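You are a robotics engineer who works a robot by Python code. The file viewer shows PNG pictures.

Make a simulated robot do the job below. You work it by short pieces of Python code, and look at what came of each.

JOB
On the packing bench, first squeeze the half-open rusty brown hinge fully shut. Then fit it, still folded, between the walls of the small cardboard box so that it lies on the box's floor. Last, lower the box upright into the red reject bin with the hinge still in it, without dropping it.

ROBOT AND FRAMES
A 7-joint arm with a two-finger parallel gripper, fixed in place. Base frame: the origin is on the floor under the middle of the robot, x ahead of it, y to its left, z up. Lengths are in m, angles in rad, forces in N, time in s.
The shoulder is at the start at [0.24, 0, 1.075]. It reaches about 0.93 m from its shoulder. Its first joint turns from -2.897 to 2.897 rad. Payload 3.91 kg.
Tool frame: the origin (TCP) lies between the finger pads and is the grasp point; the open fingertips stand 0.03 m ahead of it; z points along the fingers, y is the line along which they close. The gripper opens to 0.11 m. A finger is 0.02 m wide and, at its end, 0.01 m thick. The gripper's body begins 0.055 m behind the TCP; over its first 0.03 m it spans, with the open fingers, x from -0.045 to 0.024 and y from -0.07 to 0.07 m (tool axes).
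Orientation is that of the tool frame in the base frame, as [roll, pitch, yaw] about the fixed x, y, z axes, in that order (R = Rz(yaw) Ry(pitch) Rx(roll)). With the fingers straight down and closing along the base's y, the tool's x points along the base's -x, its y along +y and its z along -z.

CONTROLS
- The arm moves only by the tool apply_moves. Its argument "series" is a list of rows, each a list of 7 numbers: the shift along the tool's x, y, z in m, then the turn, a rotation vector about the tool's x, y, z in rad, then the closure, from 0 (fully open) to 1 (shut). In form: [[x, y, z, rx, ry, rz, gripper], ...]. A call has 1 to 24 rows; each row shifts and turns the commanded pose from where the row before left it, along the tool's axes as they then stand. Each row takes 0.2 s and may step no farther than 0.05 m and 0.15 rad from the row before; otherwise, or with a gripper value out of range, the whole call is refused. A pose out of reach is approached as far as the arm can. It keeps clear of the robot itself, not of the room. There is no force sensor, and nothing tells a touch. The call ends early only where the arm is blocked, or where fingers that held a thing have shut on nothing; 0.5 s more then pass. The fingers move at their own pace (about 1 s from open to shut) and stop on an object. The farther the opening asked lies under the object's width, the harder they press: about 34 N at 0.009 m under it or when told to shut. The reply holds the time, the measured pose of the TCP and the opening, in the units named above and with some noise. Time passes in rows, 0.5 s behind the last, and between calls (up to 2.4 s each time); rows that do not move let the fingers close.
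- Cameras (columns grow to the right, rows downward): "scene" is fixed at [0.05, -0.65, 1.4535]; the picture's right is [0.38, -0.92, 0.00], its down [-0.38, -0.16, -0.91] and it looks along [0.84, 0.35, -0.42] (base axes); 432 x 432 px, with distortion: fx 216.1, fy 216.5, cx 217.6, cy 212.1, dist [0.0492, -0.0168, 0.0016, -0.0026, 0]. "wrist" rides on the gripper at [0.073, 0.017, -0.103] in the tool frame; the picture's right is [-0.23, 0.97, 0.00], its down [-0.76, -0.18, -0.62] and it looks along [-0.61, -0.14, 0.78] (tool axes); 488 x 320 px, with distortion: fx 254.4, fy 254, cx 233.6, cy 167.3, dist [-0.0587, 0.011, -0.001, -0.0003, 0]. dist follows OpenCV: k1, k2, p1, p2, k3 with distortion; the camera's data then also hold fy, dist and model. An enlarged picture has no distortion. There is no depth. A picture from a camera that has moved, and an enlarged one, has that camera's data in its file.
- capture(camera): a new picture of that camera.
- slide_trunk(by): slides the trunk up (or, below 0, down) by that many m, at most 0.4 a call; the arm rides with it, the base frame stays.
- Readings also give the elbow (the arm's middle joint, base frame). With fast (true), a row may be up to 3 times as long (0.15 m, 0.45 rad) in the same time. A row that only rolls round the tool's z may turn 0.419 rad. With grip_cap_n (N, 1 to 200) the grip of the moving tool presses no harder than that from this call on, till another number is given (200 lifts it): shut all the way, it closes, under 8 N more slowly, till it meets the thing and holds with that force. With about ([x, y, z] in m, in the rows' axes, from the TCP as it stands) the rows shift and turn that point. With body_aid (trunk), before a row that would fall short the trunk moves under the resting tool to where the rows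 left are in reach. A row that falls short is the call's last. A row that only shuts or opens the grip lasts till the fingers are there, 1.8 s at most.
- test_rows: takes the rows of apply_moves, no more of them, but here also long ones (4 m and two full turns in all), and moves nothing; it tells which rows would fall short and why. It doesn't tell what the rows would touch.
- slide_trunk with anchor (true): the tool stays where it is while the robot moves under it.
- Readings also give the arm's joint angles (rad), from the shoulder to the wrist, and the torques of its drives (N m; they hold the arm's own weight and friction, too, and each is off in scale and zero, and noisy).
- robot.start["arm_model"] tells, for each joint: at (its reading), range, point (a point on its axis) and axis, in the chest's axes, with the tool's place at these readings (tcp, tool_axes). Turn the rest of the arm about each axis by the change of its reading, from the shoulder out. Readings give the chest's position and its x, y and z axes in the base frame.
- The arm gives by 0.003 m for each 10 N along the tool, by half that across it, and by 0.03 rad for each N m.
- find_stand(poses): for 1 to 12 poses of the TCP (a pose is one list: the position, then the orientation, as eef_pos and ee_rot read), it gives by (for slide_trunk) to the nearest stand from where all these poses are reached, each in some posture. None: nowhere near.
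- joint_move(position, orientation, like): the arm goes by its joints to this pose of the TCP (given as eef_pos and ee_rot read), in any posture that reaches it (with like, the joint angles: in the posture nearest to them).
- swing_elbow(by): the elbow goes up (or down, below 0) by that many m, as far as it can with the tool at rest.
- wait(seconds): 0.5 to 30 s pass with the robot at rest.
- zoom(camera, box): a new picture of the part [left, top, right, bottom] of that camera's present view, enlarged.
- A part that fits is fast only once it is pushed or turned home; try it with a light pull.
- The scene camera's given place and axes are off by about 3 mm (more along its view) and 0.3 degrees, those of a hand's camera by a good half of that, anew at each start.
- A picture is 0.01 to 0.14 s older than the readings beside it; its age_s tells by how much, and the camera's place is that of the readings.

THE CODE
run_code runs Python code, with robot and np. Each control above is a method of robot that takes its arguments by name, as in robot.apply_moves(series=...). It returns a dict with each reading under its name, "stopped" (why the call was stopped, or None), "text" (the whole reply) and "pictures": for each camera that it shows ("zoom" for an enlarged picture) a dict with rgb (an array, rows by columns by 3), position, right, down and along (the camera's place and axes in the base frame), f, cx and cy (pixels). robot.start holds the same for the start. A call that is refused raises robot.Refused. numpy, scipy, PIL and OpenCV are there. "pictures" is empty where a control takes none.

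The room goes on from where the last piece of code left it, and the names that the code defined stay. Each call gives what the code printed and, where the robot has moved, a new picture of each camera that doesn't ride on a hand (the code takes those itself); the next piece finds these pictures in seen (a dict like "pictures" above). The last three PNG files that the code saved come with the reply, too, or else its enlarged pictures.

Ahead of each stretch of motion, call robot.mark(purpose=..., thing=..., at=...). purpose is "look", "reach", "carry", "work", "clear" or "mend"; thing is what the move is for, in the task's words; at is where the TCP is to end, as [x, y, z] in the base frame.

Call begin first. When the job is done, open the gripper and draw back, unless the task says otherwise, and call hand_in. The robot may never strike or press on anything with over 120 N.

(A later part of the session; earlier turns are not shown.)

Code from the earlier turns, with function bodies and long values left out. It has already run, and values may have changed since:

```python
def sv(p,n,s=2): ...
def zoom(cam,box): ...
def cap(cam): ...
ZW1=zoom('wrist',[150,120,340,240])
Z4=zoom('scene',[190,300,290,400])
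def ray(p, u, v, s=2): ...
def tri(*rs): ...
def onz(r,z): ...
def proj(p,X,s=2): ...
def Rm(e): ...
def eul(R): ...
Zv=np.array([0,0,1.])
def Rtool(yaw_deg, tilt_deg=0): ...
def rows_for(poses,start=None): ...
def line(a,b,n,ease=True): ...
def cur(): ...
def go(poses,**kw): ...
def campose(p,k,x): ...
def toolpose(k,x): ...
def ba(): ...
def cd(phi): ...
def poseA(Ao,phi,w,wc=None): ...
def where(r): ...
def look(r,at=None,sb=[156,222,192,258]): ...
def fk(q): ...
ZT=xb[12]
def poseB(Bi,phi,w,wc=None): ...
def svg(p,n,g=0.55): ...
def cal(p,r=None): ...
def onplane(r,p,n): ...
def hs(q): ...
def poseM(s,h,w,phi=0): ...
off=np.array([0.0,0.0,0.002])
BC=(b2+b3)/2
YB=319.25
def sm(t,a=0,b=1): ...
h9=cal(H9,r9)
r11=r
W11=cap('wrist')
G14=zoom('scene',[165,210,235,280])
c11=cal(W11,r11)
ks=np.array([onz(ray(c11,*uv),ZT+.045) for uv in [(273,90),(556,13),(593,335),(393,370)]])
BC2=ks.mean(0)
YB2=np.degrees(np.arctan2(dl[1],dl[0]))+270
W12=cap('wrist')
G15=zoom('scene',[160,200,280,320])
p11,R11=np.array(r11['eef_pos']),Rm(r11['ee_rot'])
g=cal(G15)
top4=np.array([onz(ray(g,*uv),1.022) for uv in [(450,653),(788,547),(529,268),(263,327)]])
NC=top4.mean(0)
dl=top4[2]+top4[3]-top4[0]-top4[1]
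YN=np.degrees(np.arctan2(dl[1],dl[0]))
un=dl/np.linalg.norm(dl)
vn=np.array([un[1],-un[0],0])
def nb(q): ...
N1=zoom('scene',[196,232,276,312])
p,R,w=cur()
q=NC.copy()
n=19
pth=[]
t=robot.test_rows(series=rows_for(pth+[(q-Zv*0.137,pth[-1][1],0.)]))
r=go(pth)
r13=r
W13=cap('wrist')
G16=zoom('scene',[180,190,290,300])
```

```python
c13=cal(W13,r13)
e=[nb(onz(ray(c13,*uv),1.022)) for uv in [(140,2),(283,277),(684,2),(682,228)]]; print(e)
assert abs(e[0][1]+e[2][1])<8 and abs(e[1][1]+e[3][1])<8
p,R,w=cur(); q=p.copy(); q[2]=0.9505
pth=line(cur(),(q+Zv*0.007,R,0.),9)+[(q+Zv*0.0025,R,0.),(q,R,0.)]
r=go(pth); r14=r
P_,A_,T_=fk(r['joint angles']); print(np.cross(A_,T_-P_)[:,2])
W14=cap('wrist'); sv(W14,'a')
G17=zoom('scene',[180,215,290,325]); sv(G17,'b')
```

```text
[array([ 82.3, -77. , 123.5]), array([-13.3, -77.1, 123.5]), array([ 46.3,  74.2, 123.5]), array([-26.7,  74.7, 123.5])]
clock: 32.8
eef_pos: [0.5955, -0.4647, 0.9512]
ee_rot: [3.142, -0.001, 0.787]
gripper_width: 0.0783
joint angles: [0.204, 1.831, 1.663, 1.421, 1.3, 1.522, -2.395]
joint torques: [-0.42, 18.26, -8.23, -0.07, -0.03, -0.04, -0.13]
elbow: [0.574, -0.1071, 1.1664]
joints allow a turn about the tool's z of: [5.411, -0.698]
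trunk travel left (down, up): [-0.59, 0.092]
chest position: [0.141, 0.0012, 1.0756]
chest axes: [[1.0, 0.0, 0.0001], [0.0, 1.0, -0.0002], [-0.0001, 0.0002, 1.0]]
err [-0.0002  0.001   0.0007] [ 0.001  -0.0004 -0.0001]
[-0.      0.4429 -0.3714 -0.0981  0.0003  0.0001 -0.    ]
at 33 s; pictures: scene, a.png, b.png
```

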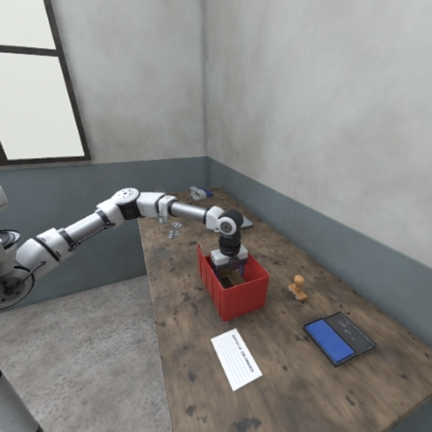

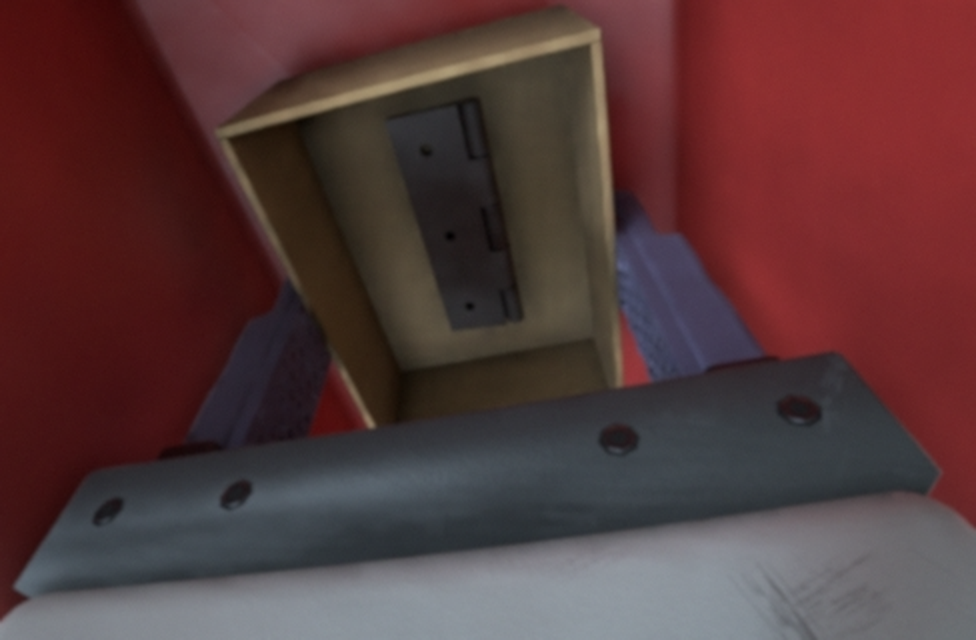

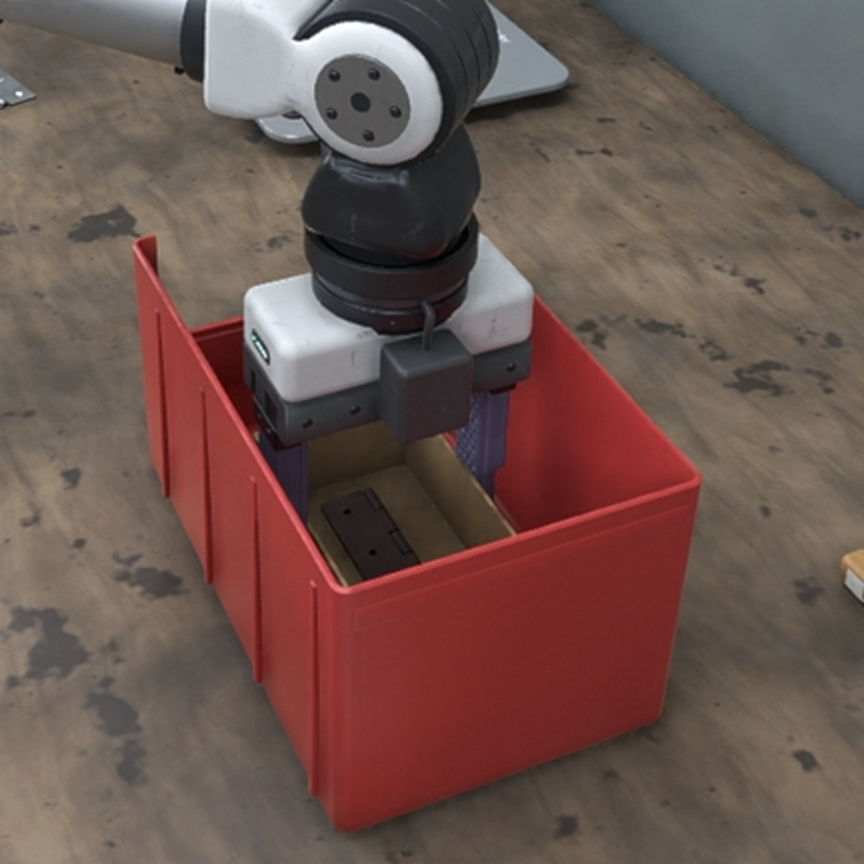

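```python
p,R,w=cur(); q=p-Zv*0.0017
r=go([(q,R,0.)]); r15=r
up=q.copy(); up[2]=1.13
robot.mark(purpose='clear',thing='small cardboard box',at=[float(v) for v in up])
pth=[(q,R,0.090)]+line((q,R,0.09),(up,R,0.09),9)
pth[-1]=(up,R,0.11)
r=go(pth); r16=r
W16=cap('wrist'); sv(W16,'a')
uv=proj(W16,np.r_[NC[:2],ZT+0.01],1)[0]
H16=zoom('wrist',[int(uv[0]-75),max(0,int(uv[1]-50)),int(uv[0]+75),int(uv[1]+50)]); svg(H16,'b',0.7)
G18=zoom('scene',[140,180,284,324]); sv(G18,'c')
```

```text
clock: 33.2
eef_pos: [0.5954, -0.4647, 0.9512]
ee_rot: [3.142, -0.001, 0.787]
gripper_width: 0.0783
joint angles: [0.202, 1.831, 1.663, 1.422, 1.3, 1.522, -2.395]
joint torques: [-0.16, 16.75, -6.72, -0.21, -0.03, -0.01, -0.04]
elbow: [0.574, -0.1071, 1.1664]
joints allow a turn about the tool's z of: [5.411, -0.698]
trunk travel left (down, up): [-0.59, 0.092]
chest position: [0.1409, 0.0013, 1.0756]
chest axes: [[1.0, 0.0, 0.0002], [0.0, 1.0, -0.0002], [-0.0002, 0.0002, 1.0]]
err [-0.0003  0.001   0.0024] [ 0.001  -0.0004 -0.0001]
clock: 36.3
eef_pos: [0.596, -0.4627, 1.132]
ee_rot: [3.142, 0.001, 0.787]
gripper_width: 0.11
joint angles: [0.271, 2.051, 1.527, 1.164, 1.14, 1.791, -2.283]
joint torques: [-0.6, 19.1, -6.99, -1.22, 0.03, 0.09, -0.12]
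elbow: [0.5364, -0.1163, 1.2436]
joints allow a turn about the tool's z of: [5.236, -0.698]
trunk travel left (down, up): [-0.59, 0.092]
chest position: [0.141, 0.0011, 1.0755]
chest axes: [[1.0, 0.0, 0.0001], [0.0, 1.0, 0.0], [-0.0001, 0.0, 1.0]]
err [0.0003 0.003  0.002 ] [-0.0004  0.001  -0.0001]
at 36 s; pictures: scene, a.png, b.png, c.png
```

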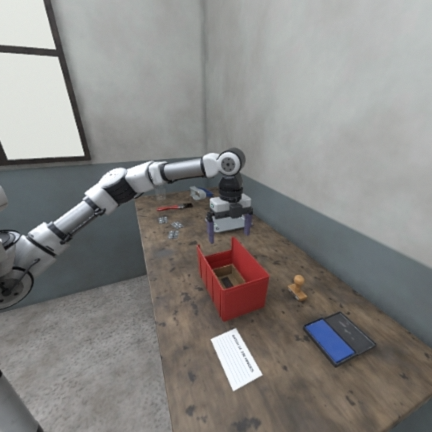

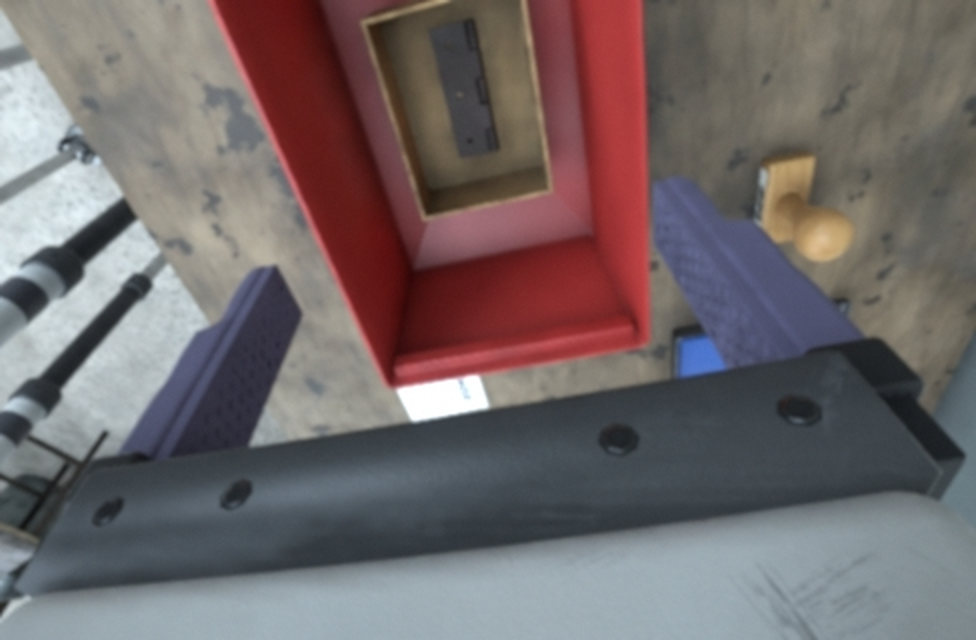

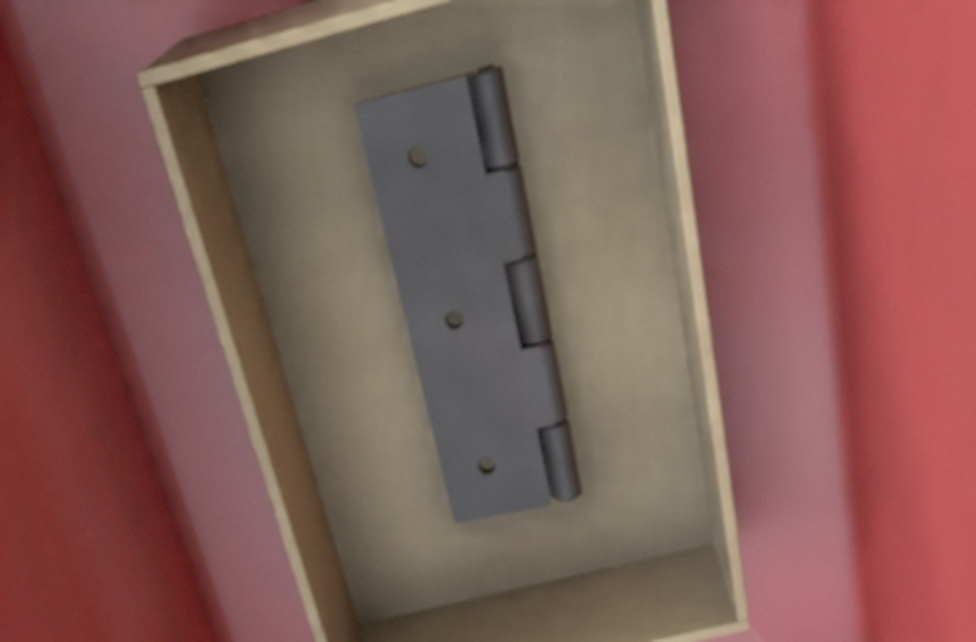

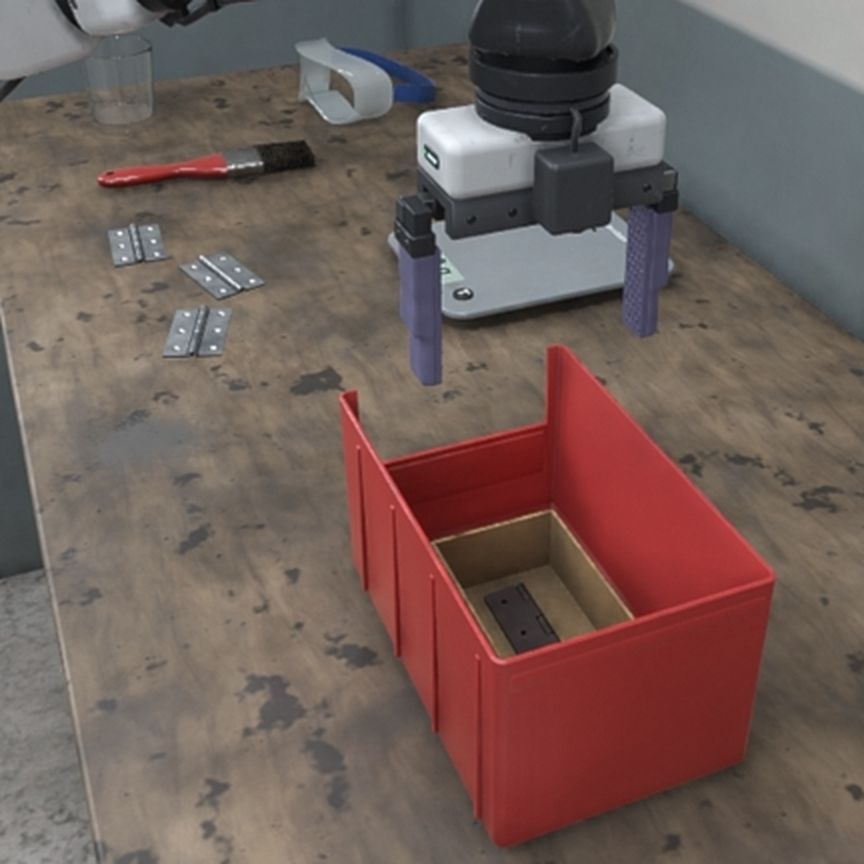

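Request:
hand_in()

```text
Handed in.
```

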